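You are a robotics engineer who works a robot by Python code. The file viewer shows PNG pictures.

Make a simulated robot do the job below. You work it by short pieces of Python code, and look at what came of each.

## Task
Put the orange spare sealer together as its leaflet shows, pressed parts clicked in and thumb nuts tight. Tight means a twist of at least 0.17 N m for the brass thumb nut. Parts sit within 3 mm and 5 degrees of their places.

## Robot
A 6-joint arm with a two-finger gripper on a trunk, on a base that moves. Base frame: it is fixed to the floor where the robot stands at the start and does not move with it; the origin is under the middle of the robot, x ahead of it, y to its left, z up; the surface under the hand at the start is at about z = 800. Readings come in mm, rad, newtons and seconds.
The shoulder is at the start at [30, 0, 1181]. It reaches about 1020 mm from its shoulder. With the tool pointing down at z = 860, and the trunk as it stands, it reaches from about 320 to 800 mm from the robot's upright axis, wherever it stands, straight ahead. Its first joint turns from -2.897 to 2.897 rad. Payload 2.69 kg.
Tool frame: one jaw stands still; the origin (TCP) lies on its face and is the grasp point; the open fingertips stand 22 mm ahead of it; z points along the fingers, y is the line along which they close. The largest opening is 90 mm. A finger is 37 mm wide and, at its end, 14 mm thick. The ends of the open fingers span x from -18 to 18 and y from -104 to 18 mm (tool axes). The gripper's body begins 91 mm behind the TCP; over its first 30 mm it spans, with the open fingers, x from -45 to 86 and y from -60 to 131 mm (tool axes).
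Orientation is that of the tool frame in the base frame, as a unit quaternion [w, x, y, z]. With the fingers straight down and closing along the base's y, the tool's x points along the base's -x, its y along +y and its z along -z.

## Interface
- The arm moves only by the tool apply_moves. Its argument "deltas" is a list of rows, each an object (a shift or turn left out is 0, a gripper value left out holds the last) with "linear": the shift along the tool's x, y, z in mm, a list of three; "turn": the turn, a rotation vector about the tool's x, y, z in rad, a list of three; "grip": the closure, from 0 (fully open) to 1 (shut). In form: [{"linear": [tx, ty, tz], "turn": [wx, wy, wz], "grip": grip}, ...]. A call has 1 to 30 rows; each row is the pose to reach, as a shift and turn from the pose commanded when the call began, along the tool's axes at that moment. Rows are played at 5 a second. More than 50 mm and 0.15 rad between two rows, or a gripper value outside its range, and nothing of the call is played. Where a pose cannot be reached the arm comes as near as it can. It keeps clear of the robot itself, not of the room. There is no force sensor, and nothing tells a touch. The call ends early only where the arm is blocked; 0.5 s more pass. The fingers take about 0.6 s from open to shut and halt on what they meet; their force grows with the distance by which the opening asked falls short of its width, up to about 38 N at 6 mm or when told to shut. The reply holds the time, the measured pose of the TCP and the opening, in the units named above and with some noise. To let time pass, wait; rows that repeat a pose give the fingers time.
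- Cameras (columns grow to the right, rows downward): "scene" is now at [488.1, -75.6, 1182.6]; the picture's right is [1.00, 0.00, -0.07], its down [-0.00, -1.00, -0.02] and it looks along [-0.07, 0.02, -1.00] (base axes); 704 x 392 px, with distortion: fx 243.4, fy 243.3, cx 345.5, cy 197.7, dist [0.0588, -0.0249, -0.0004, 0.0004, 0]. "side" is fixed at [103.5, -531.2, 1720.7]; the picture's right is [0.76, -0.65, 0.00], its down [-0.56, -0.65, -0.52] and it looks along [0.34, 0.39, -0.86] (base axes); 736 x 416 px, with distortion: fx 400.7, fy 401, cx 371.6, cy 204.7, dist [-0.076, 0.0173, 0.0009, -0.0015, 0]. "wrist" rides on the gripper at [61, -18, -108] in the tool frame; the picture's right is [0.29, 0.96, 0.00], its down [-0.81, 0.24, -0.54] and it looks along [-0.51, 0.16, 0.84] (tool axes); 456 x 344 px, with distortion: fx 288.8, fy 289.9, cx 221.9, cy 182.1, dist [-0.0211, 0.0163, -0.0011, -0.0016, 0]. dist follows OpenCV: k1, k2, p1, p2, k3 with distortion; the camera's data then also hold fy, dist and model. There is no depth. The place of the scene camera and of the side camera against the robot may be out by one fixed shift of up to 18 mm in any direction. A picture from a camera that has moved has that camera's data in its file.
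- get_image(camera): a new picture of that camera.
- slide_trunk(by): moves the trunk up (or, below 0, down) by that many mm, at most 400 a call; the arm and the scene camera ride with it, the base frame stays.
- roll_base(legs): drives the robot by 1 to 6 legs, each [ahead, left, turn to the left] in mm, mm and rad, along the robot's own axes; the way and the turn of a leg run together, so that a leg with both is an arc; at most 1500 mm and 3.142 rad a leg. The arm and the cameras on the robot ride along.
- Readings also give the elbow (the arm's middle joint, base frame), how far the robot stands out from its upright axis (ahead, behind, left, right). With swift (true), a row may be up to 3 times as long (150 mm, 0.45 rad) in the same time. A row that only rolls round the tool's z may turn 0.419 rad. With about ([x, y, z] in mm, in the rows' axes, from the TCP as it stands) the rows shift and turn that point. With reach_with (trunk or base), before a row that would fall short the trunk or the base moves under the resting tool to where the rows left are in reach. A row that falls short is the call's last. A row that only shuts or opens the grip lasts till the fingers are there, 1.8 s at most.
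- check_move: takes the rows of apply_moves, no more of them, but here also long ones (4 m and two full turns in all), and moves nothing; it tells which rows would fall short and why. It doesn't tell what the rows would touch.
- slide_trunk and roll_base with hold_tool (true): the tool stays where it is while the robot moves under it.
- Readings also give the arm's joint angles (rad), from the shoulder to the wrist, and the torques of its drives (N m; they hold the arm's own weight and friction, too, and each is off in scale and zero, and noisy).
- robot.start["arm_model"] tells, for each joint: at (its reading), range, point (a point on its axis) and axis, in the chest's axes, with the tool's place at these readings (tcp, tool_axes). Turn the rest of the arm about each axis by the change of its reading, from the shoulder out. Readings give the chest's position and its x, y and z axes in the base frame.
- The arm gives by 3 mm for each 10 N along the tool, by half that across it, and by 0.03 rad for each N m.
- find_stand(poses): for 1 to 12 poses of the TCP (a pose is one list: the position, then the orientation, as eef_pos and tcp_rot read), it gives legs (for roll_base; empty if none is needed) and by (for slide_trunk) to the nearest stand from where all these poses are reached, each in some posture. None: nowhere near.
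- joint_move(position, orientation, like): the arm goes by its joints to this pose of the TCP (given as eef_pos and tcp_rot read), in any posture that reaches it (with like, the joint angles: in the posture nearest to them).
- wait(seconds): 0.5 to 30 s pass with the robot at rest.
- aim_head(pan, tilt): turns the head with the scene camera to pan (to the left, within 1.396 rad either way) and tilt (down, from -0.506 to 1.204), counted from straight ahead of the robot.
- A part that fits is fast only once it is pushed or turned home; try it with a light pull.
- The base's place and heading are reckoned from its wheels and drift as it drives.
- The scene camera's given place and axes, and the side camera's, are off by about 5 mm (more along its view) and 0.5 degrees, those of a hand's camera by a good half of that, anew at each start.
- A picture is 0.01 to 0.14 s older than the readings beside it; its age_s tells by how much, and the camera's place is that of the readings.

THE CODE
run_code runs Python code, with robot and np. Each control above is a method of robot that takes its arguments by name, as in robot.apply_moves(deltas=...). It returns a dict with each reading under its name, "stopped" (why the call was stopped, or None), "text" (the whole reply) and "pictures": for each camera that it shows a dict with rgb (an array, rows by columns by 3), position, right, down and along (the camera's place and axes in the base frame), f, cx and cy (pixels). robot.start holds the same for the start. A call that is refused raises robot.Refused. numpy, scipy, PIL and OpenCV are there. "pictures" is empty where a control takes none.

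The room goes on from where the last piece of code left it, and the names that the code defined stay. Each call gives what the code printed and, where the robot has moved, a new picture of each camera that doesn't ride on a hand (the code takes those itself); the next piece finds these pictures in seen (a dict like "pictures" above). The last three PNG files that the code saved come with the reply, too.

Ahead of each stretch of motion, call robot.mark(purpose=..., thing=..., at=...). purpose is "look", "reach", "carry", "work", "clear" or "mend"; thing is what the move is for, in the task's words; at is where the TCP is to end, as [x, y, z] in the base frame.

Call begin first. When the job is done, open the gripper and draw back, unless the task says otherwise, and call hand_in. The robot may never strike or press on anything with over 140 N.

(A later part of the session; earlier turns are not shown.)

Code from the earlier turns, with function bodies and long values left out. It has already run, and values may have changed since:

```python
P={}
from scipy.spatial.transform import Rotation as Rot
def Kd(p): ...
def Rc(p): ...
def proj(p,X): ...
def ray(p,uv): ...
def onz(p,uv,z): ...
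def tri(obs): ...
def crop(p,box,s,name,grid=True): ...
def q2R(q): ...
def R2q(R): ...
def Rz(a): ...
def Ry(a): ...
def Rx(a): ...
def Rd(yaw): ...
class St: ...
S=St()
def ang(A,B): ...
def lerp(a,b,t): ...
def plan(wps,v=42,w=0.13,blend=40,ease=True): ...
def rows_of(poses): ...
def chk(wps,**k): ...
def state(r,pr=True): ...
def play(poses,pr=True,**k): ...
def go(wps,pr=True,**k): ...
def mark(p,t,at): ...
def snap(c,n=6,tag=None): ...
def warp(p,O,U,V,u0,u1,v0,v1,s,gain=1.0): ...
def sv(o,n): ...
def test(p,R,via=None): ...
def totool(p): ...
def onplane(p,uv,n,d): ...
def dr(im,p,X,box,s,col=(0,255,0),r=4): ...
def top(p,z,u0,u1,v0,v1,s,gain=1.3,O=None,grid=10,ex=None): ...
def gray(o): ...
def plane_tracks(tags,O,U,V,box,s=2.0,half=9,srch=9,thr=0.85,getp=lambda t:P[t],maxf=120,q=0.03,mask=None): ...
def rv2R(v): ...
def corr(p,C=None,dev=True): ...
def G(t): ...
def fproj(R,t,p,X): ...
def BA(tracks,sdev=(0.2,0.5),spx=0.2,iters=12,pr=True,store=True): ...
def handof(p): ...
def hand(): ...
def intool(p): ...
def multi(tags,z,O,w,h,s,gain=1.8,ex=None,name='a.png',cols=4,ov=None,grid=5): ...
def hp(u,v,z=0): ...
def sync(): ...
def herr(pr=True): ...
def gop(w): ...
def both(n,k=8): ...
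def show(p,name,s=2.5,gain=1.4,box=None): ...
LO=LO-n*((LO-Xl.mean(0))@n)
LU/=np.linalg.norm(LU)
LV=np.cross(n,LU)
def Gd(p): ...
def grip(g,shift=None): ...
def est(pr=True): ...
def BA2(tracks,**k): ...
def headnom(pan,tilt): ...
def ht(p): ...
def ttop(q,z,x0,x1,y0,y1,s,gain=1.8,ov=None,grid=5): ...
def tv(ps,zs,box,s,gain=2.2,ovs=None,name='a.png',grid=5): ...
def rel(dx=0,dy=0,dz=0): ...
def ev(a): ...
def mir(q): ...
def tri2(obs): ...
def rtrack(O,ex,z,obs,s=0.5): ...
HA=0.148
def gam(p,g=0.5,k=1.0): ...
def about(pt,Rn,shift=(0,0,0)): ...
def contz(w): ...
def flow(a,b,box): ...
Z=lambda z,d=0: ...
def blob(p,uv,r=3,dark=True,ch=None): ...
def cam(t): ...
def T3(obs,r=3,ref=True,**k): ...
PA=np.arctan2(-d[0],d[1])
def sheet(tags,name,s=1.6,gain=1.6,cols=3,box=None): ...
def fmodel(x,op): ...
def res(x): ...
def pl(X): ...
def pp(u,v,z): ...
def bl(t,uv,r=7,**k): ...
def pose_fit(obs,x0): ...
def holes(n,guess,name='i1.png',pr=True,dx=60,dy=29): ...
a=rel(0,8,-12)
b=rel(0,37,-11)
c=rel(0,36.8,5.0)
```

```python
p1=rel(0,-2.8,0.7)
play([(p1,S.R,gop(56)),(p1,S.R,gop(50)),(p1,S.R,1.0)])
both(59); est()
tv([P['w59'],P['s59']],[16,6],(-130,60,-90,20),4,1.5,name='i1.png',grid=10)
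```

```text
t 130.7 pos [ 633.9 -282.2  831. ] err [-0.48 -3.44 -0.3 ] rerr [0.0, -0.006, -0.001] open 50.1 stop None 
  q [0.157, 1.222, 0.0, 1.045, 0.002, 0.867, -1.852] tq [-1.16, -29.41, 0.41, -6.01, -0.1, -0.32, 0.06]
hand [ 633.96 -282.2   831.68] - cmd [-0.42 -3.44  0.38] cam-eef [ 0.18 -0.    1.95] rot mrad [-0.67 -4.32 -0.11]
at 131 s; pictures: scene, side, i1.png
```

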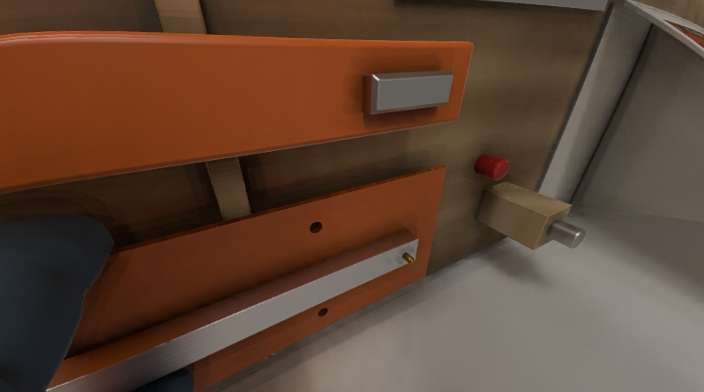

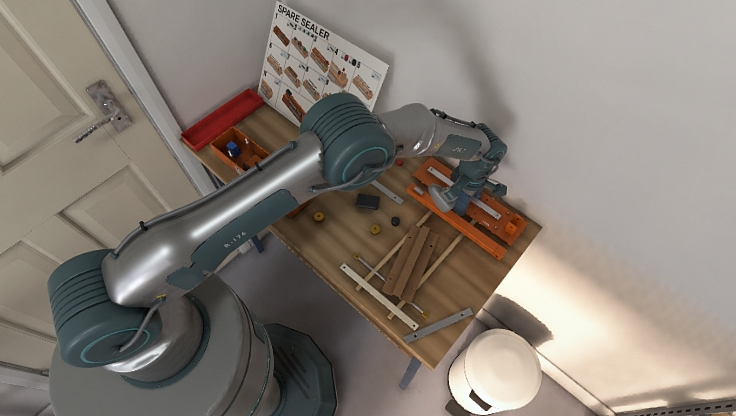

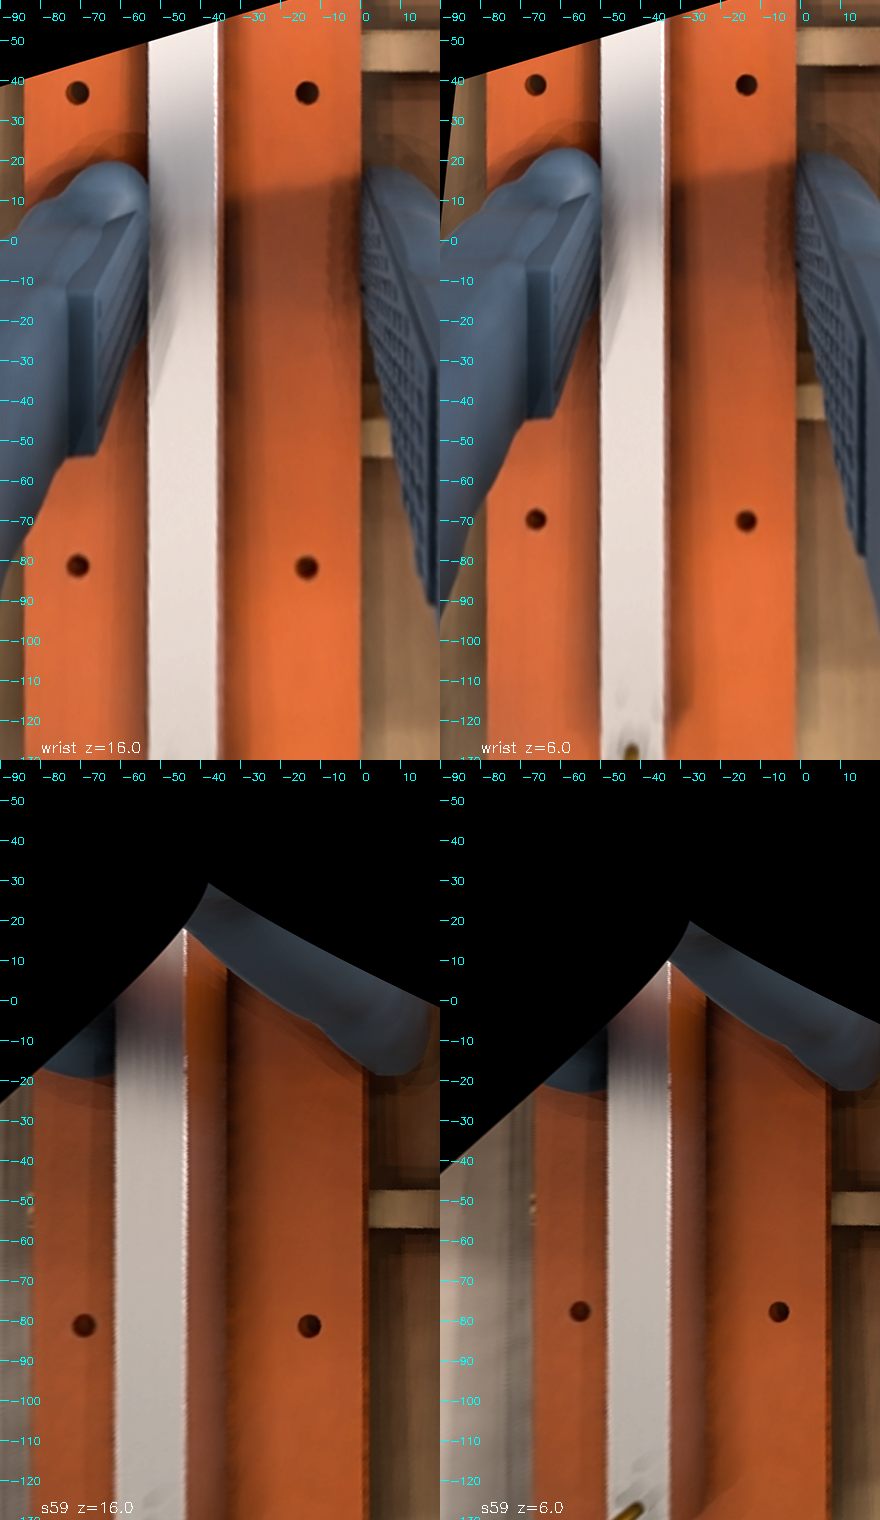

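```python
mark('carry','top plate',hp(-42.5,-22,905))
go([(rel(0,0,-12),None,None,8),(rel(0,6,-45),None,None,18)],blend=6)
both(60); est()
def plate_fit(n,x0,pr=True,HP=((-60,29),(-60,-29),(60,29),(60,-29)),skip=()):
    w_,s_=ht(P['w%s'%n]),ht(P['s%s'%n]); R=Rot.from_rotvec(x0[3:]).as_matrix(); obs=[]
    for k,q in (('w',w_),('s',s_)):
        for X in HP:
            if (k,X) in skip or (k=='s' and X[0]>0): continue
            X3=np.r_[X,0.]; uv=proj(q,x0[:3]+R@X3)[0]
            if 9<uv[0]<q['rgb'].shape[1]-10 and 9<uv[1]<q['rgb'].shape[0]-10: obs.append((q,X3,blob(q,uv,9)))
    x,f=pose_fit(obs,x0)
    if pr: print('plate',x[:3],'mrad',x[3:]*1000,'res',f)
    return x
x=plate_fit(59,np.array([-22.5,-42.5,17,0,0,0])); x=plate_fit(60,x)
tv([P['w60'],P['s60']],[17,7],(-130,60,-90,20),4,1.5,name='i1.png',grid=10)
```

```text
t 132.2 pos [ 626.9 -282.8  875.3] err [-1.52 -3.29 -1.  ] rerr [0.001, 0.004, -0.001] open 50.1 stop None 
  q [0.159, 1.131, 0.0, 1.11, 0.002, 0.901, -1.852] tq [-1.45, -36.44, 0.01, -9.55, -0.02, 0.05, 0.1]
hand [ 627.34 -282.8   874.73] - cmd [-1.09 -3.29 -1.57] cam-eef [ 1.25  0.01 -1.62] rot mrad [-0.73  4.68 -0.9 ]
plate [-22.83 -42.21  17.1 ] mrad [-7.    5.84  1.96] res [ 0.03 -0.43 -0.17 -0.6   0.84 -0.52 -0.52 -1.64  2.15 -0.88  1.45 -0.6 ]
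plate [-22.79 -41.98  15.96] mrad [-16.11  10.77   2.9 ] res [-0.22 -0.05  0.02 -0.59  0.48 -0.19 -0.38 -1.72  1.62 -1.13  1.37 -0.33]
at 132 s; pictures: scene, side, i1.png
```

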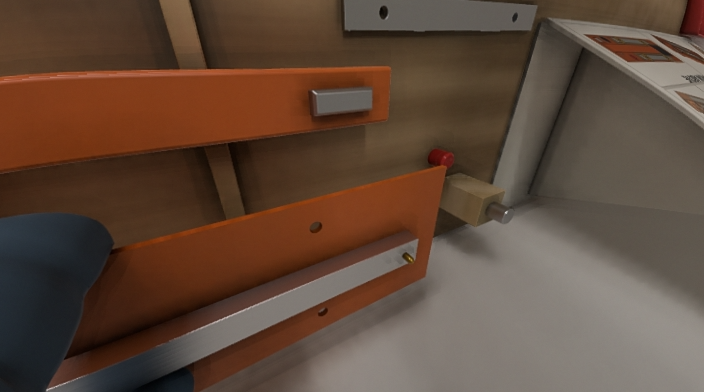

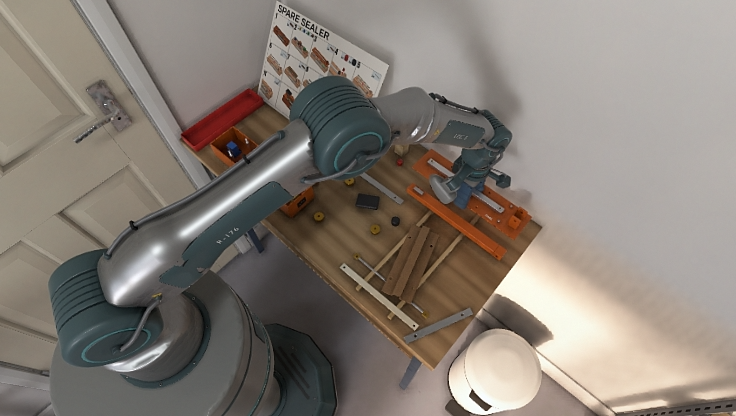

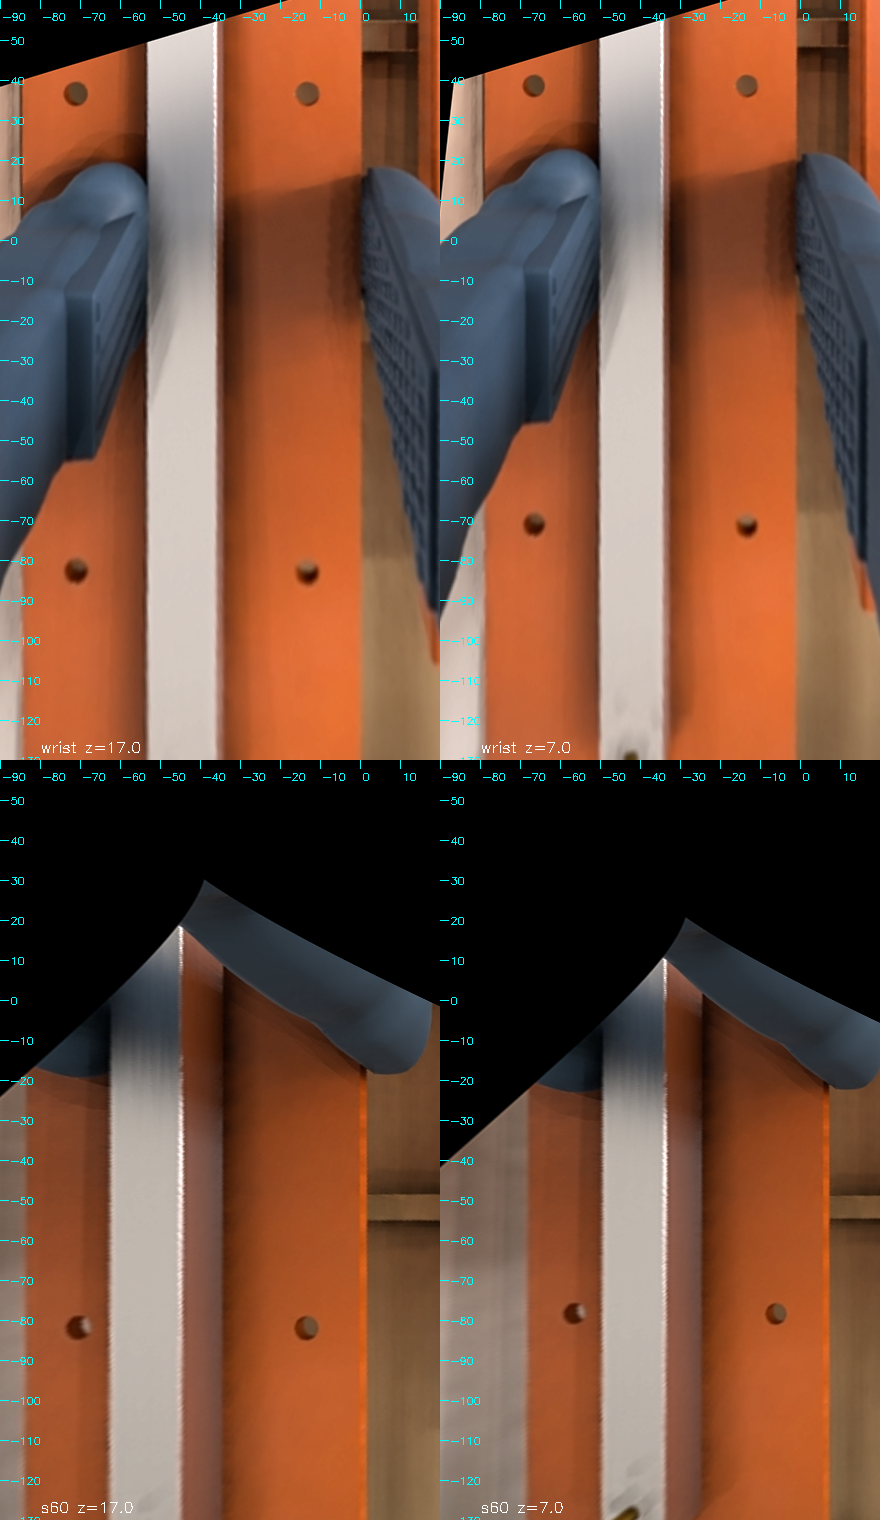

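```python
Rh=Rd(np.pi/2+HA)
tg=hp(-42.5+28,-22.5,915)+[1,2.5,0]
mark('carry','top plate',hp(-42.5,-22.5,881))
wps=[(np.array([400,-205,925.]),None,None),(tg+[15,-40,6],Rh,None),(tg,Rh,None,22)]
chk(wps,blend=90)
go(wps,blend=90,v=40)
both(61); est()
show(P['w61'],'h1.png',2.5,1.6); show(P['s61'],'h2.png',2,1.6)
```

```text
every row is in reach
t 136.7 pos [289.9 150.3 916.6] err [ 0.29 -2.68  1.6 ] rerr [0.003, 0.0, -0.005] open 49.6 stop None 
  q [-0.728, 0.663, 0.0, 2.032, 0.007, 0.442, -0.991] tq [-0.69, -25.25, 0.08, -6.82, -0.09, -0.1, 0.03]
hand [289.82 150.87 916.64] - cmd [ 0.21 -2.11  1.64] cam-eef [-0.23  1.63  0.13] rot mrad [ 3.55  0.83 -4.16]
at 137 s; pictures: scene, side, h1.png, h2.png
```

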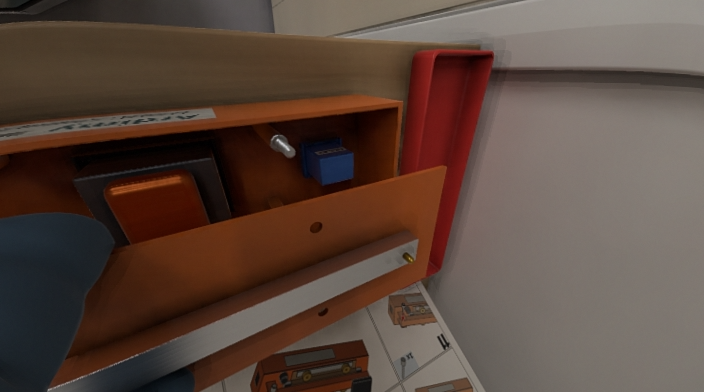

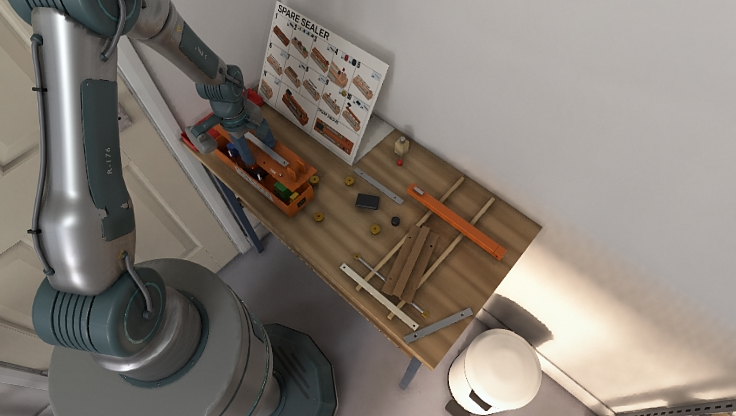

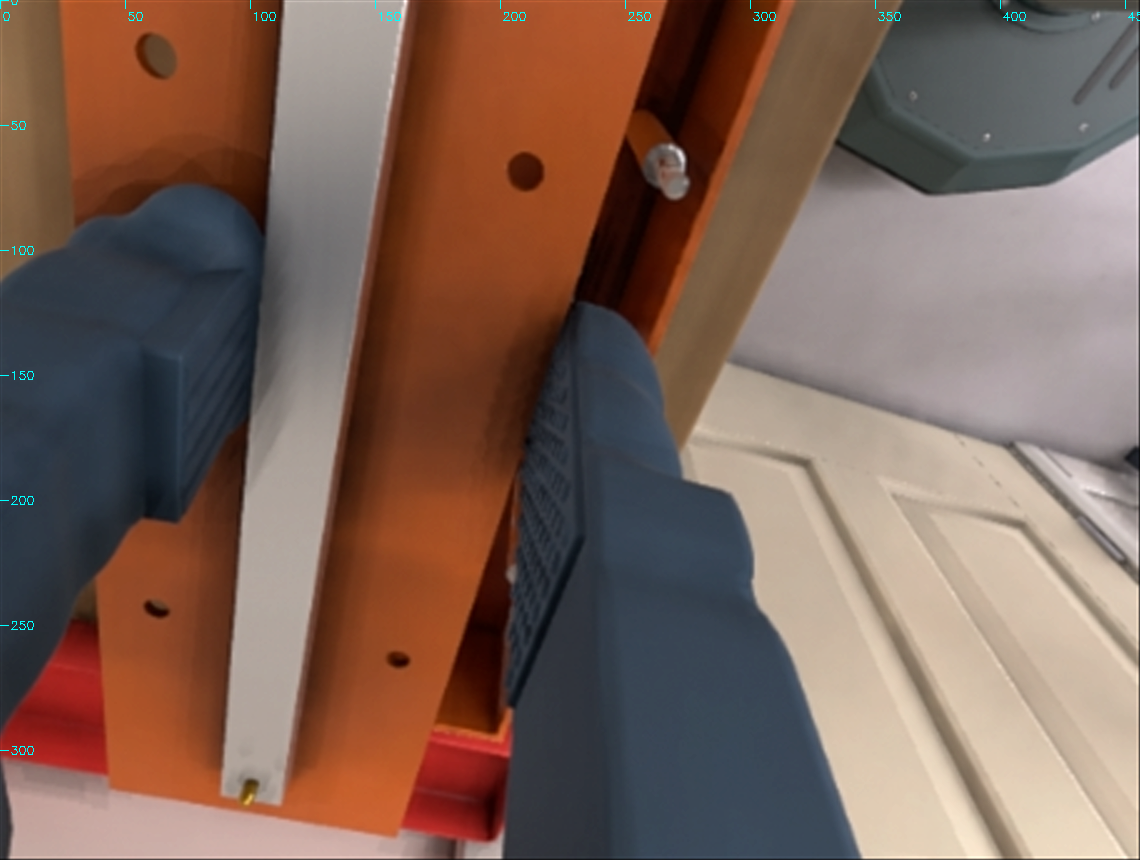

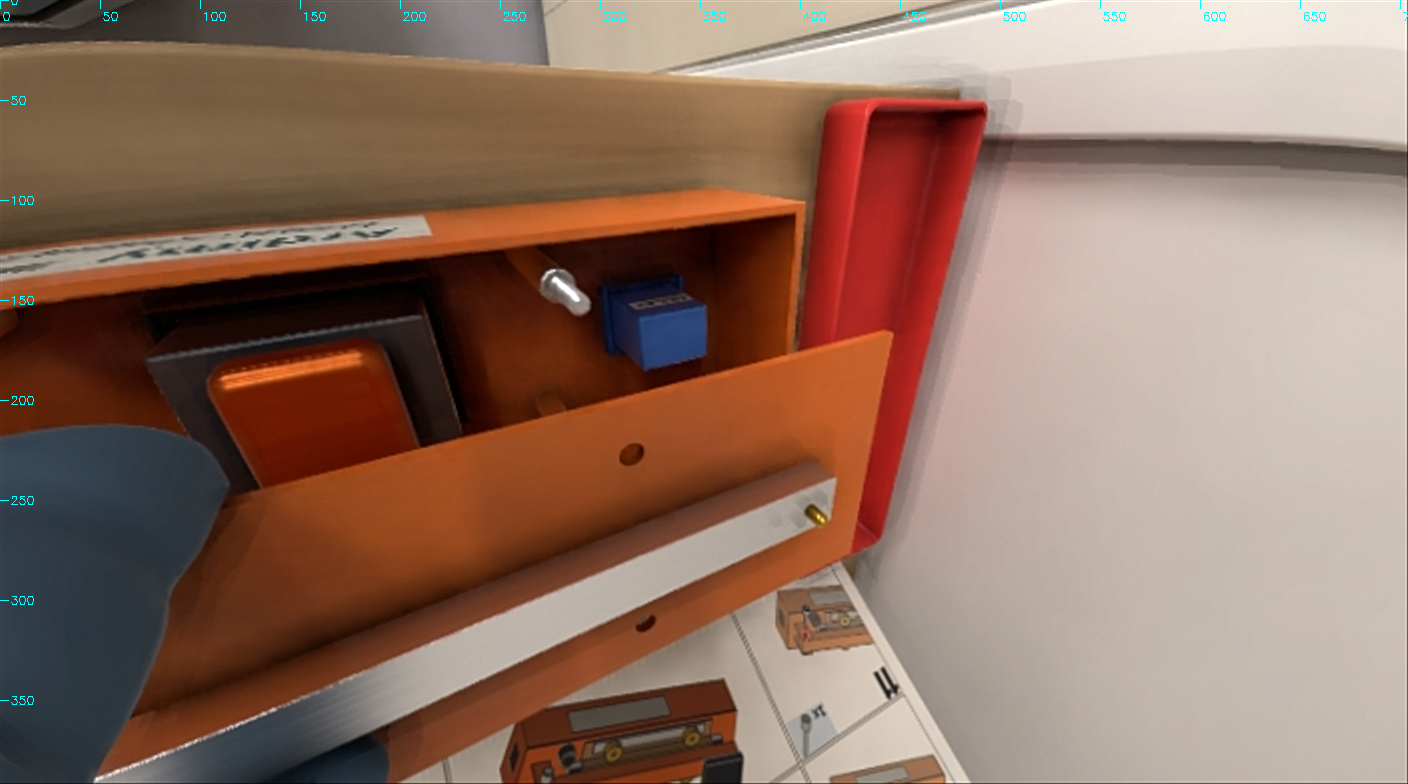

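```python
for b in [(50,10,80,35),(195,55,225,82),(145,250,175,275),(30,300,170,340)]: print(flow('w60','w61',b))
tv([P['w61'],P['s61']],[17,36.6,55.8],(20,55,-25,35),10,1.5,name='i1.png')
tv([P['w61'],P['s61']],[17,36.6,55.8],(-100,-65,-25,35),10,1.5,name='i2.png')
tv([P['w61'],P['s61']],[17,55.8],(-175,-140,-25,45),10,1.5,name='i3.png')
```

```text
[-0.37 -0.09]
[-0.2  -0.32]
[ 0.02 -0.45]
Traceback (most recent call last):
  File "code107", line 1, in <module>
    for b in [(50,10,80,35),(195,55,225,82),(145,250,175,275),(30,300,170,340)]: print(flow('w60','w61',b))
                                                                                       ~~~~^^^^^^^^^^^^^^^
  File "code77", line 8, in flow
    _,M=cv2.findTransformECC(T,B,M,cv2.MOTION_TRANSLATION,(3,100,1e-6),None,1); return M[:,2]-[x0,y0]
        ~~~~~~~~~~~~~~~~~~~~^^^^^^^^^^^^^^^^^^^^^^^^^^^^^^^^^^^^^^^^^^^^^^^^^^
cv2.error: OpenCV(4.12.0) /io/opencv/modules/video/src/ecc.cpp:589: error: (-7:Iterations do not converge) The algorithm stopped before its convergence. The correlation is going to be minimized. Images may be uncorrelated or non-overlapped in function 'findTransformECC'
at 137 s; pictures: none, as the robot has not moved
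```

```python
tv([P['w61']],[17,36.6,55.8],(20,55,-25,35),10,1.5,name='i1.png')
tv([P['w61'],P['s61']],[17,36.6,55.8],(-100,-65,-25,35),10,1.5,name='i2.png')
tv([P['w61'],P['s61']],[17,55.8],(-175,-140,-25,45),10,1.5,name='i3.png')
```

```text
at 137 s; pictures: i1.png, i2.png, i3.png
```

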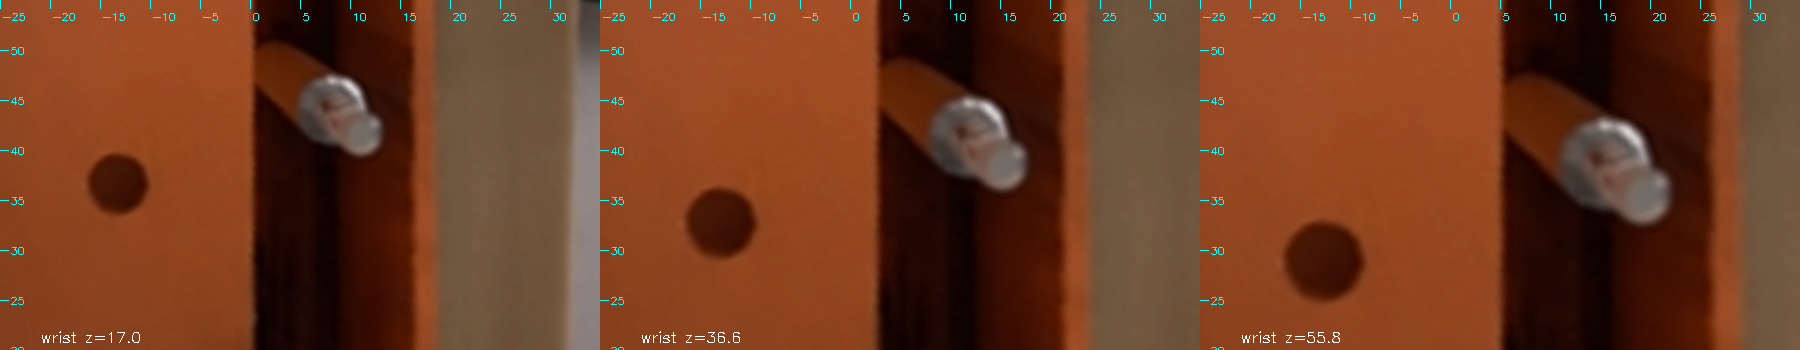

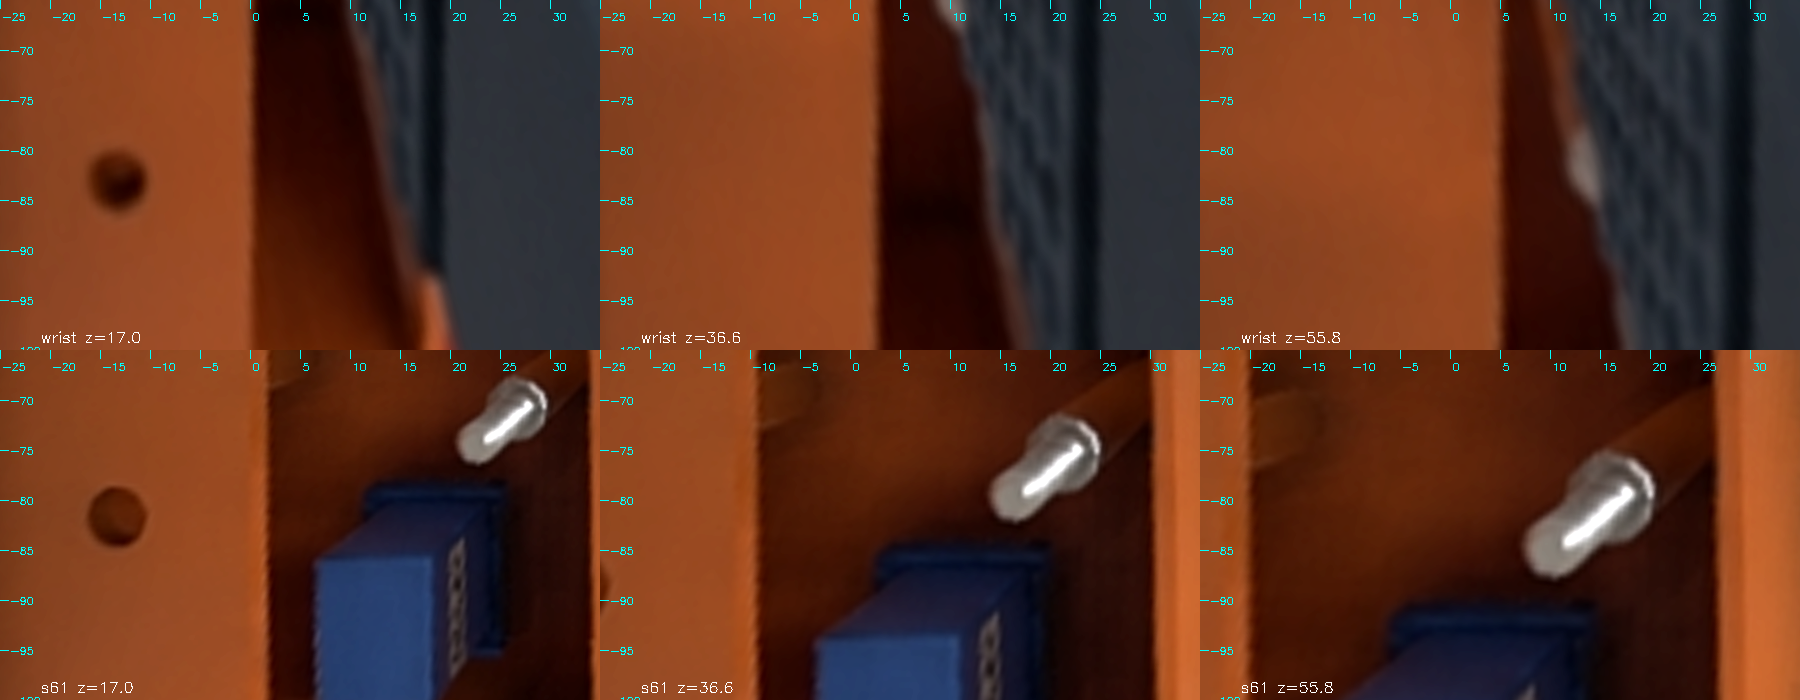

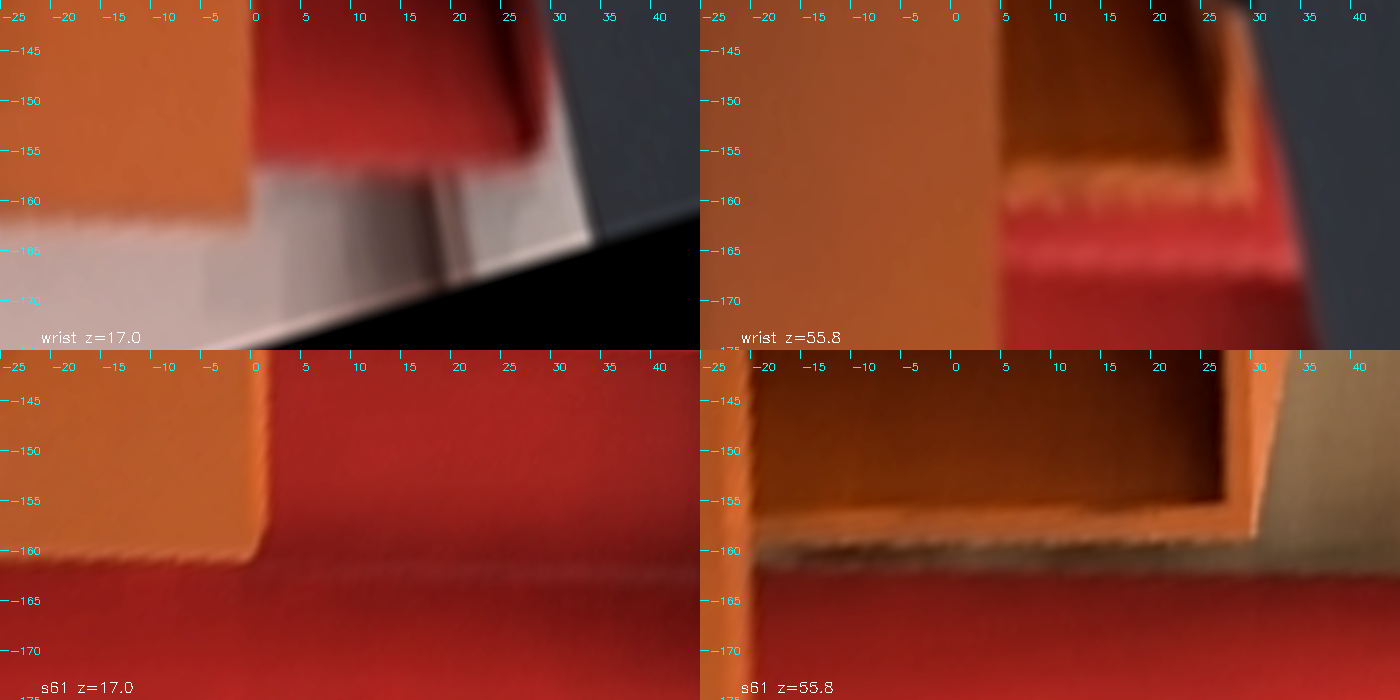

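```python
Rn=S.R@Rz(-0.0088)
go([(rel(2.1,26,6),Rn,None,16),(rel(2.1,28.8,13.5),Rn,None,8)],blend=6)
both(62); est()
tv([P['w62']],[17,20,23],(25,50,-25,5),14,1.5,name='i1.png')
tv([P['w62'],P['s62']],[17,23,42],(-100,-65,-25,25),10,1.5,name='i2.png')
tv([P['w62'],P['s62']],[17,42],(-175,-140,-25,25),10,1.5,name='i3.png')
```

```text
t 137.8 pos [259.9 145.3 901.4] err [-1.53 -1.36 -0.1 ] rerr [0.0, 0.0, -0.004] open 49.6 stop None 
  q [-0.763, 0.663, 0.0, 2.105, 0.002, 0.368, -0.962] tq [-1.59, -25.12, 0.25, -5.19, -0.11, -0.1, 0.04]
hand [260.28 145.15 901.6 ] - cmd [-1.15 -1.5   0.1 ] cam-eef [ 1.09 -0.42  0.58] rot mrad [ 1.42 -0.11 -4.63]
at 138 s; pictures: scene, side, i1.png, i2.png, i3.png
```

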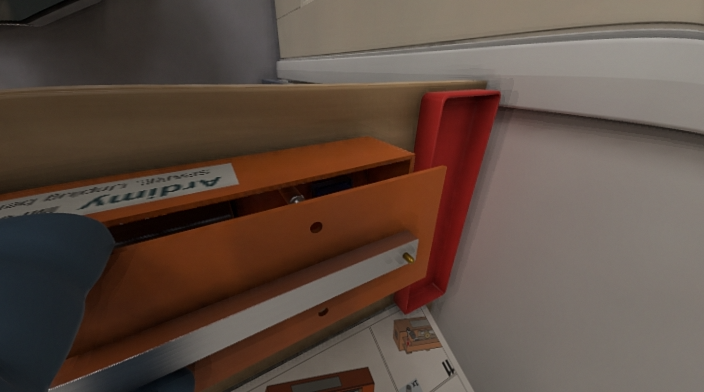

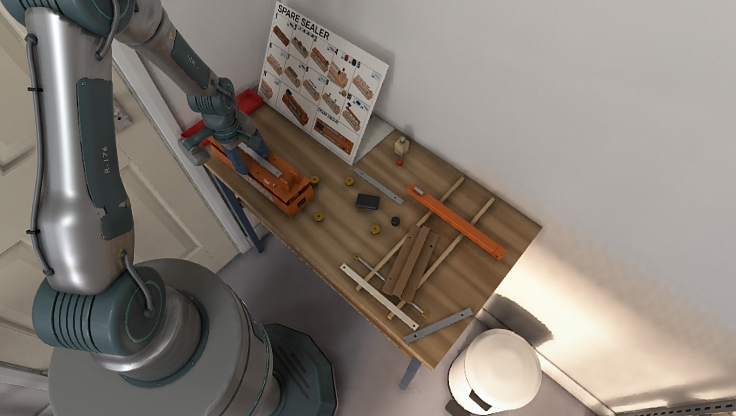

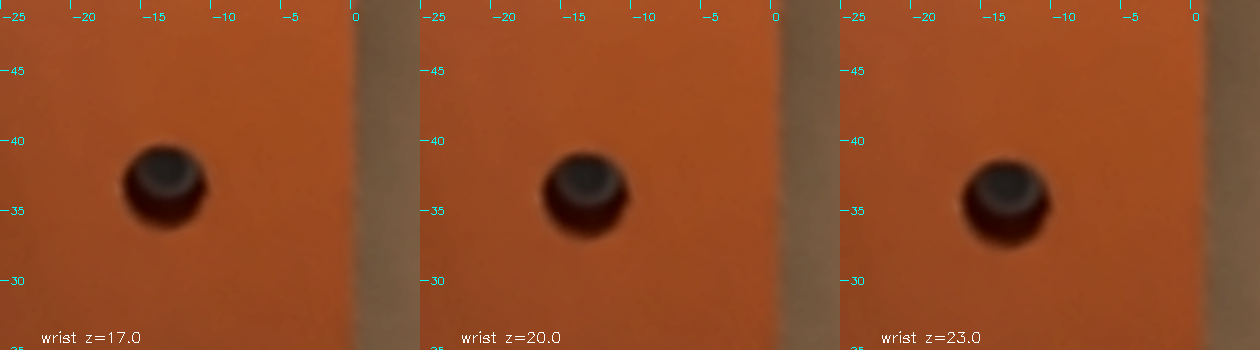

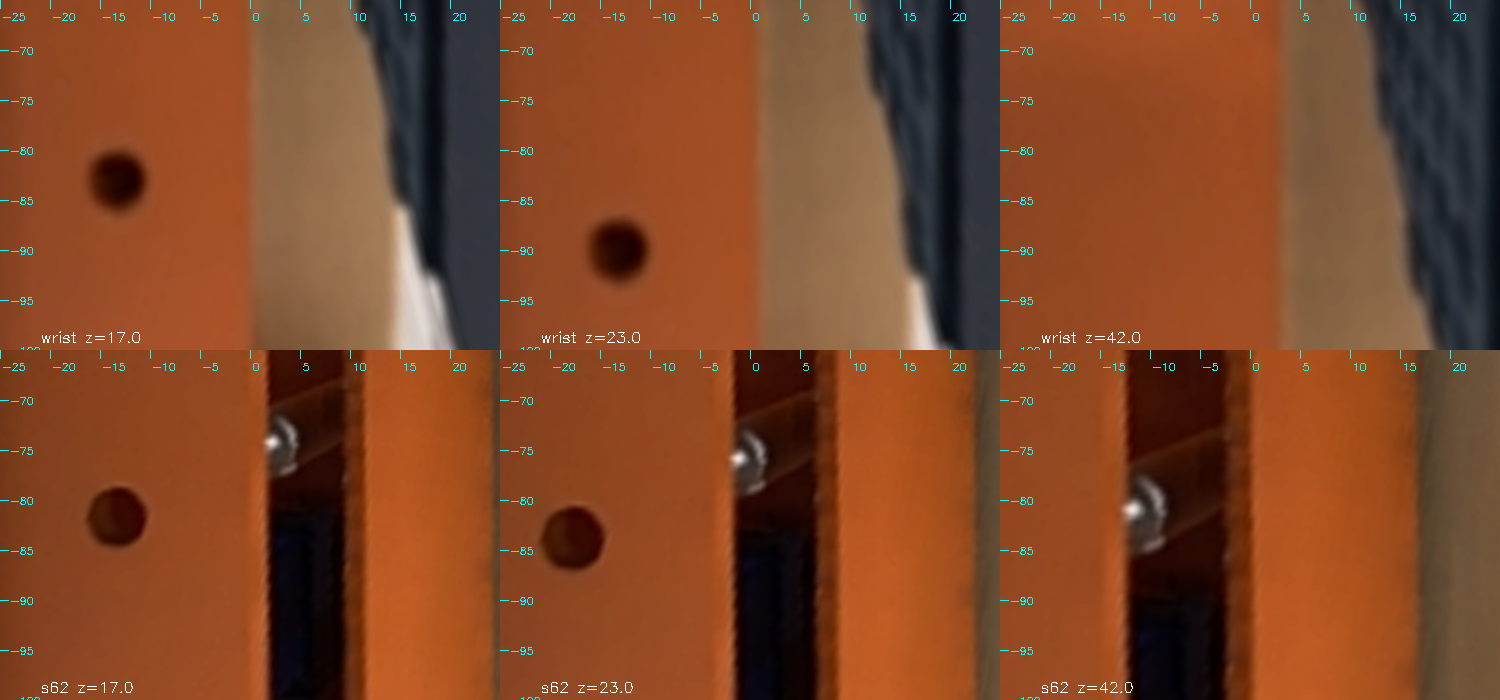

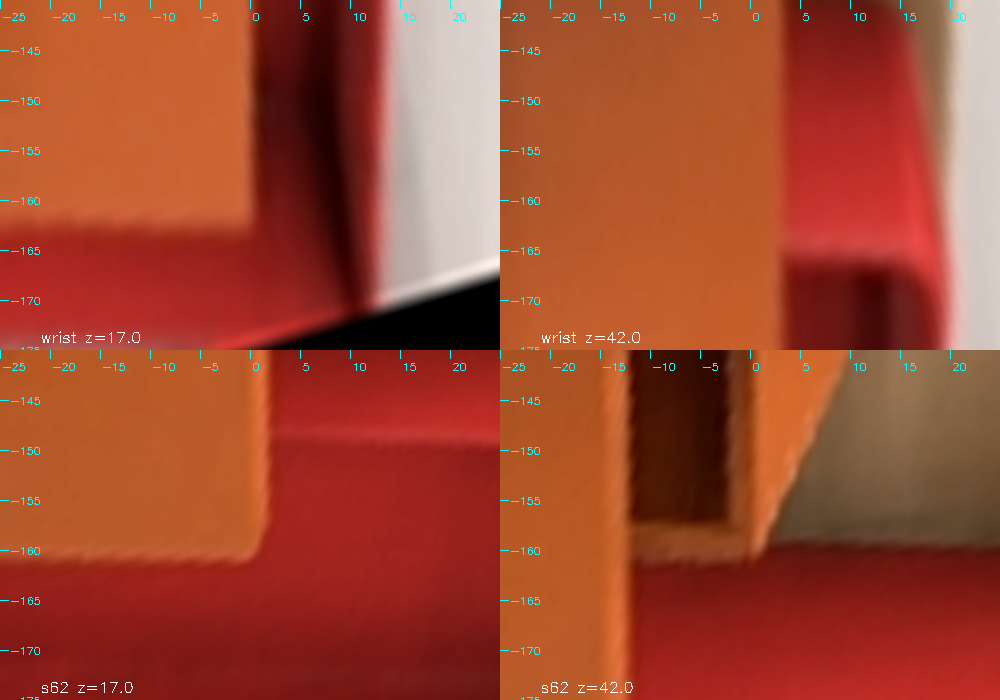

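```python
Rn=S.R@Rz(-0.003)
p1=rel(0.4,0.4,0)
go([(p1+[0,0,-1.0],Rn,None,3),(p1+[0,0,-7],Rn,None,3)],blend=1,ease=False)
both(63); est()
tv([P['w63'],P['s63']],[17,15],(-100,55,-85,25),6,1.5,name='i2.png')
```

```text
t 138.7 pos [260.7 144.6 895.3] err [-0.4 -1.6  0.8] rerr [0.0, 0.0, -0.007] open 49.6 stop None 
  q [-0.761, 0.679, 0.0, 2.105, 0.002, 0.354, -0.962] tq [-0.4, -24.32, 0.15, -5.29, -0.02, -0.2, -0.02]
hand [260.94 144.27 895.66] - cmd [-0.16 -1.93  1.16] cam-eef [ 0.69 -0.95  1.04] rot mrad [ 0.41  0.56 -7.04]
at 139 s; pictures: scene, side, i2.png
```

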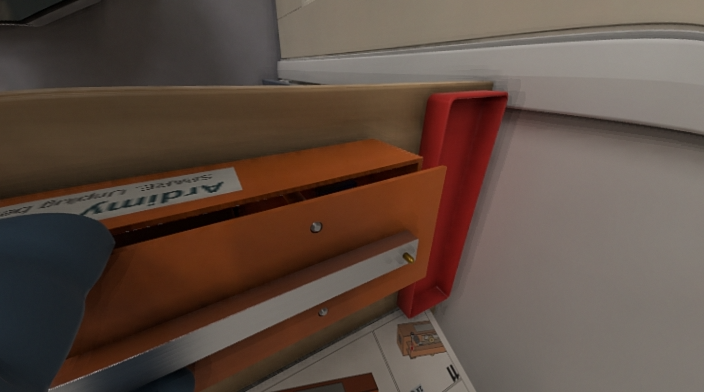

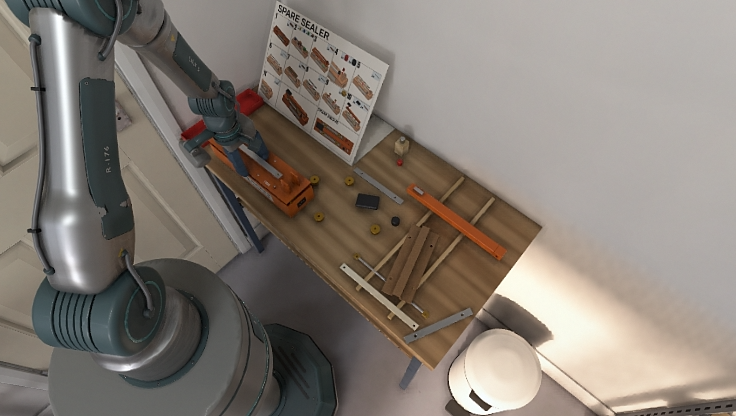

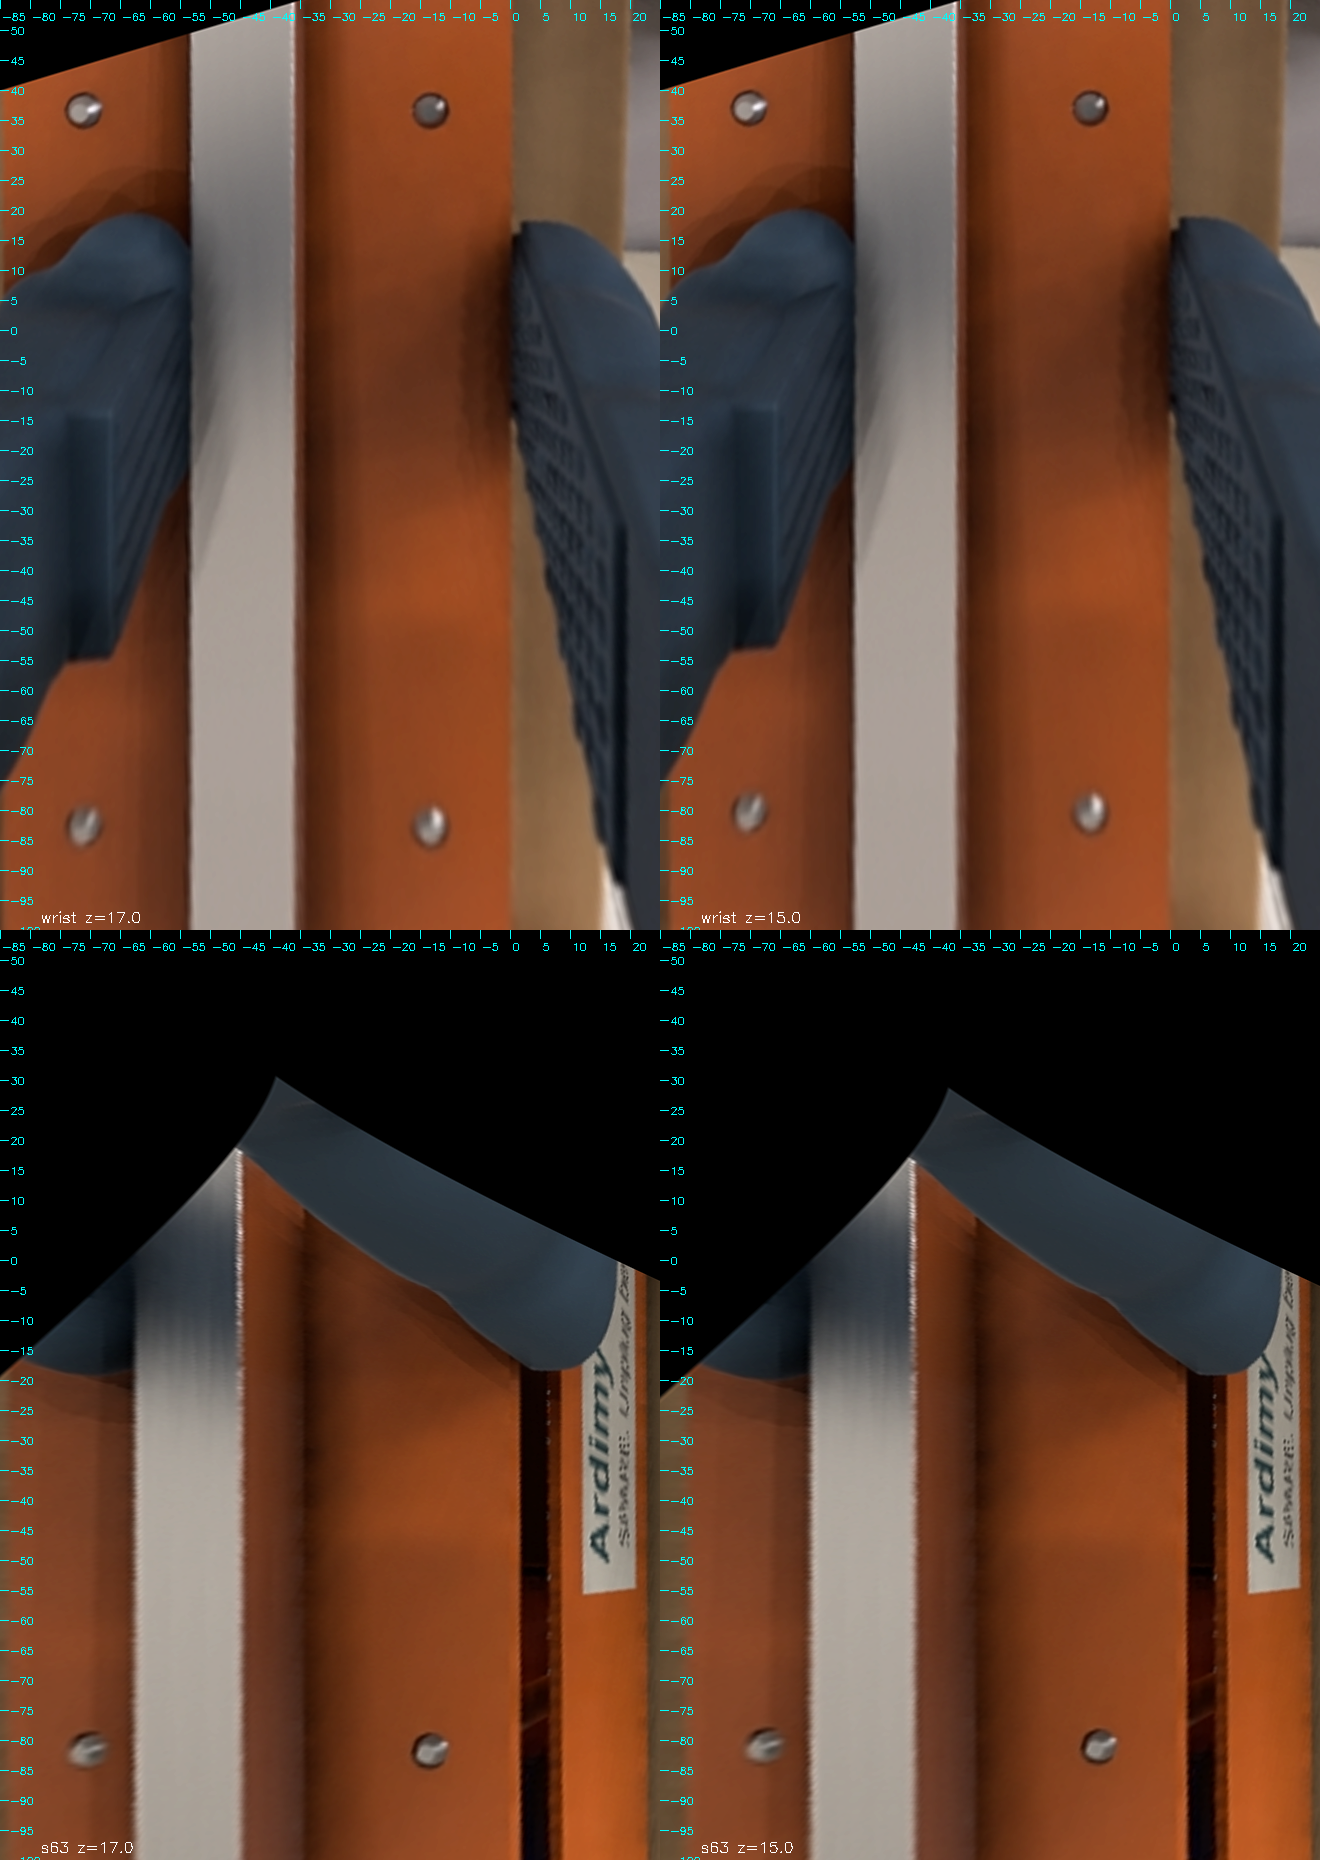

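```python
go([(S.p+[0,0,-15.5],None,None,5)])
both(64); est()
tv([P['w64'],P['s64']],[17,1],(-170,55,-85,25),4,1.5,name='i2.png')
```

```text
t 140.0 pos [259.9 143.7 881. ] err [-1.2 -2.5  2. ] rerr [0.002, -0.004, -0.007] open 50.0 stop None 
  q [-0.763, 0.712, 0.0, 2.103, -0.005, 0.319, -0.956] tq [-0.95, -24.16, -0.02, -5.02, -0.16, -0.09, 0.14]
hand [260.5  143.66 880.69] - cmd [-0.6  -2.54  1.69] cam-eef [ 1.7  -0.12 -0.88] rot mrad [ 0.46 -3.72 -8.01]
at 140 s; pictures: scene, side, i2.png
```

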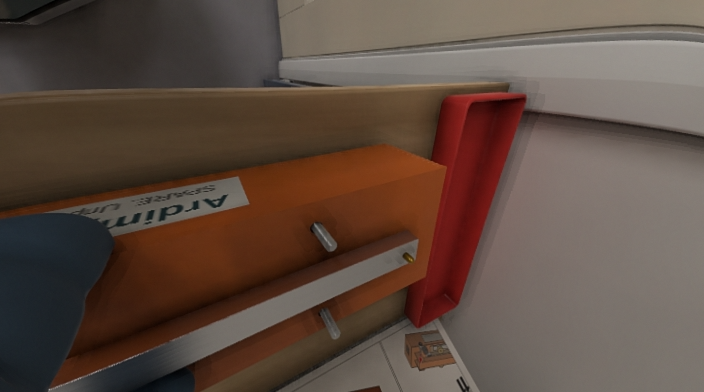

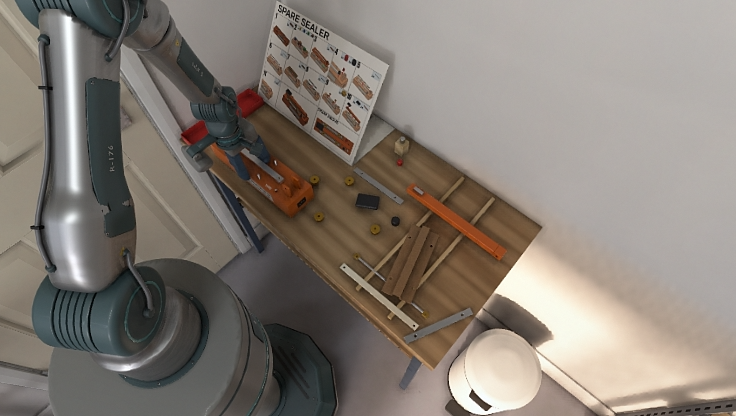

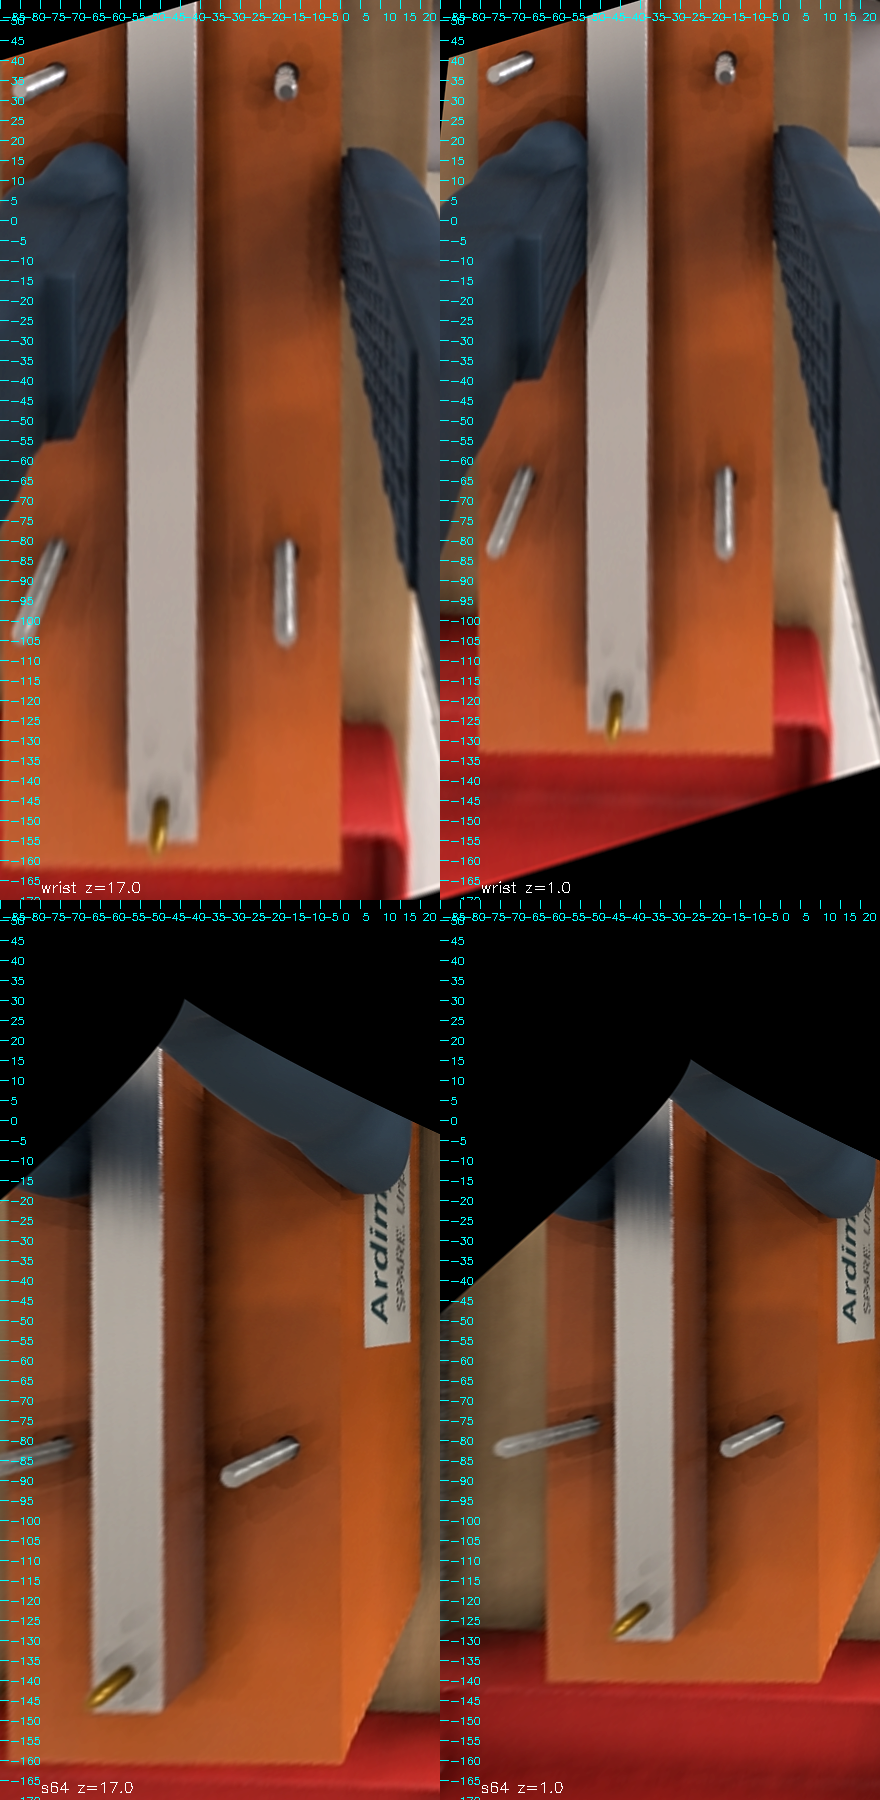

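```python
print(LO,LU,LV)
sheet(['s3','s4','s5','w5'],'k1.png',1.3,1.3,cols=2)
```

```text
[456.67 437.08 807.61] [ 0.12 -0.99  0.  ] [0.5  0.06 0.86]
at 140 s; pictures: k1.png
```

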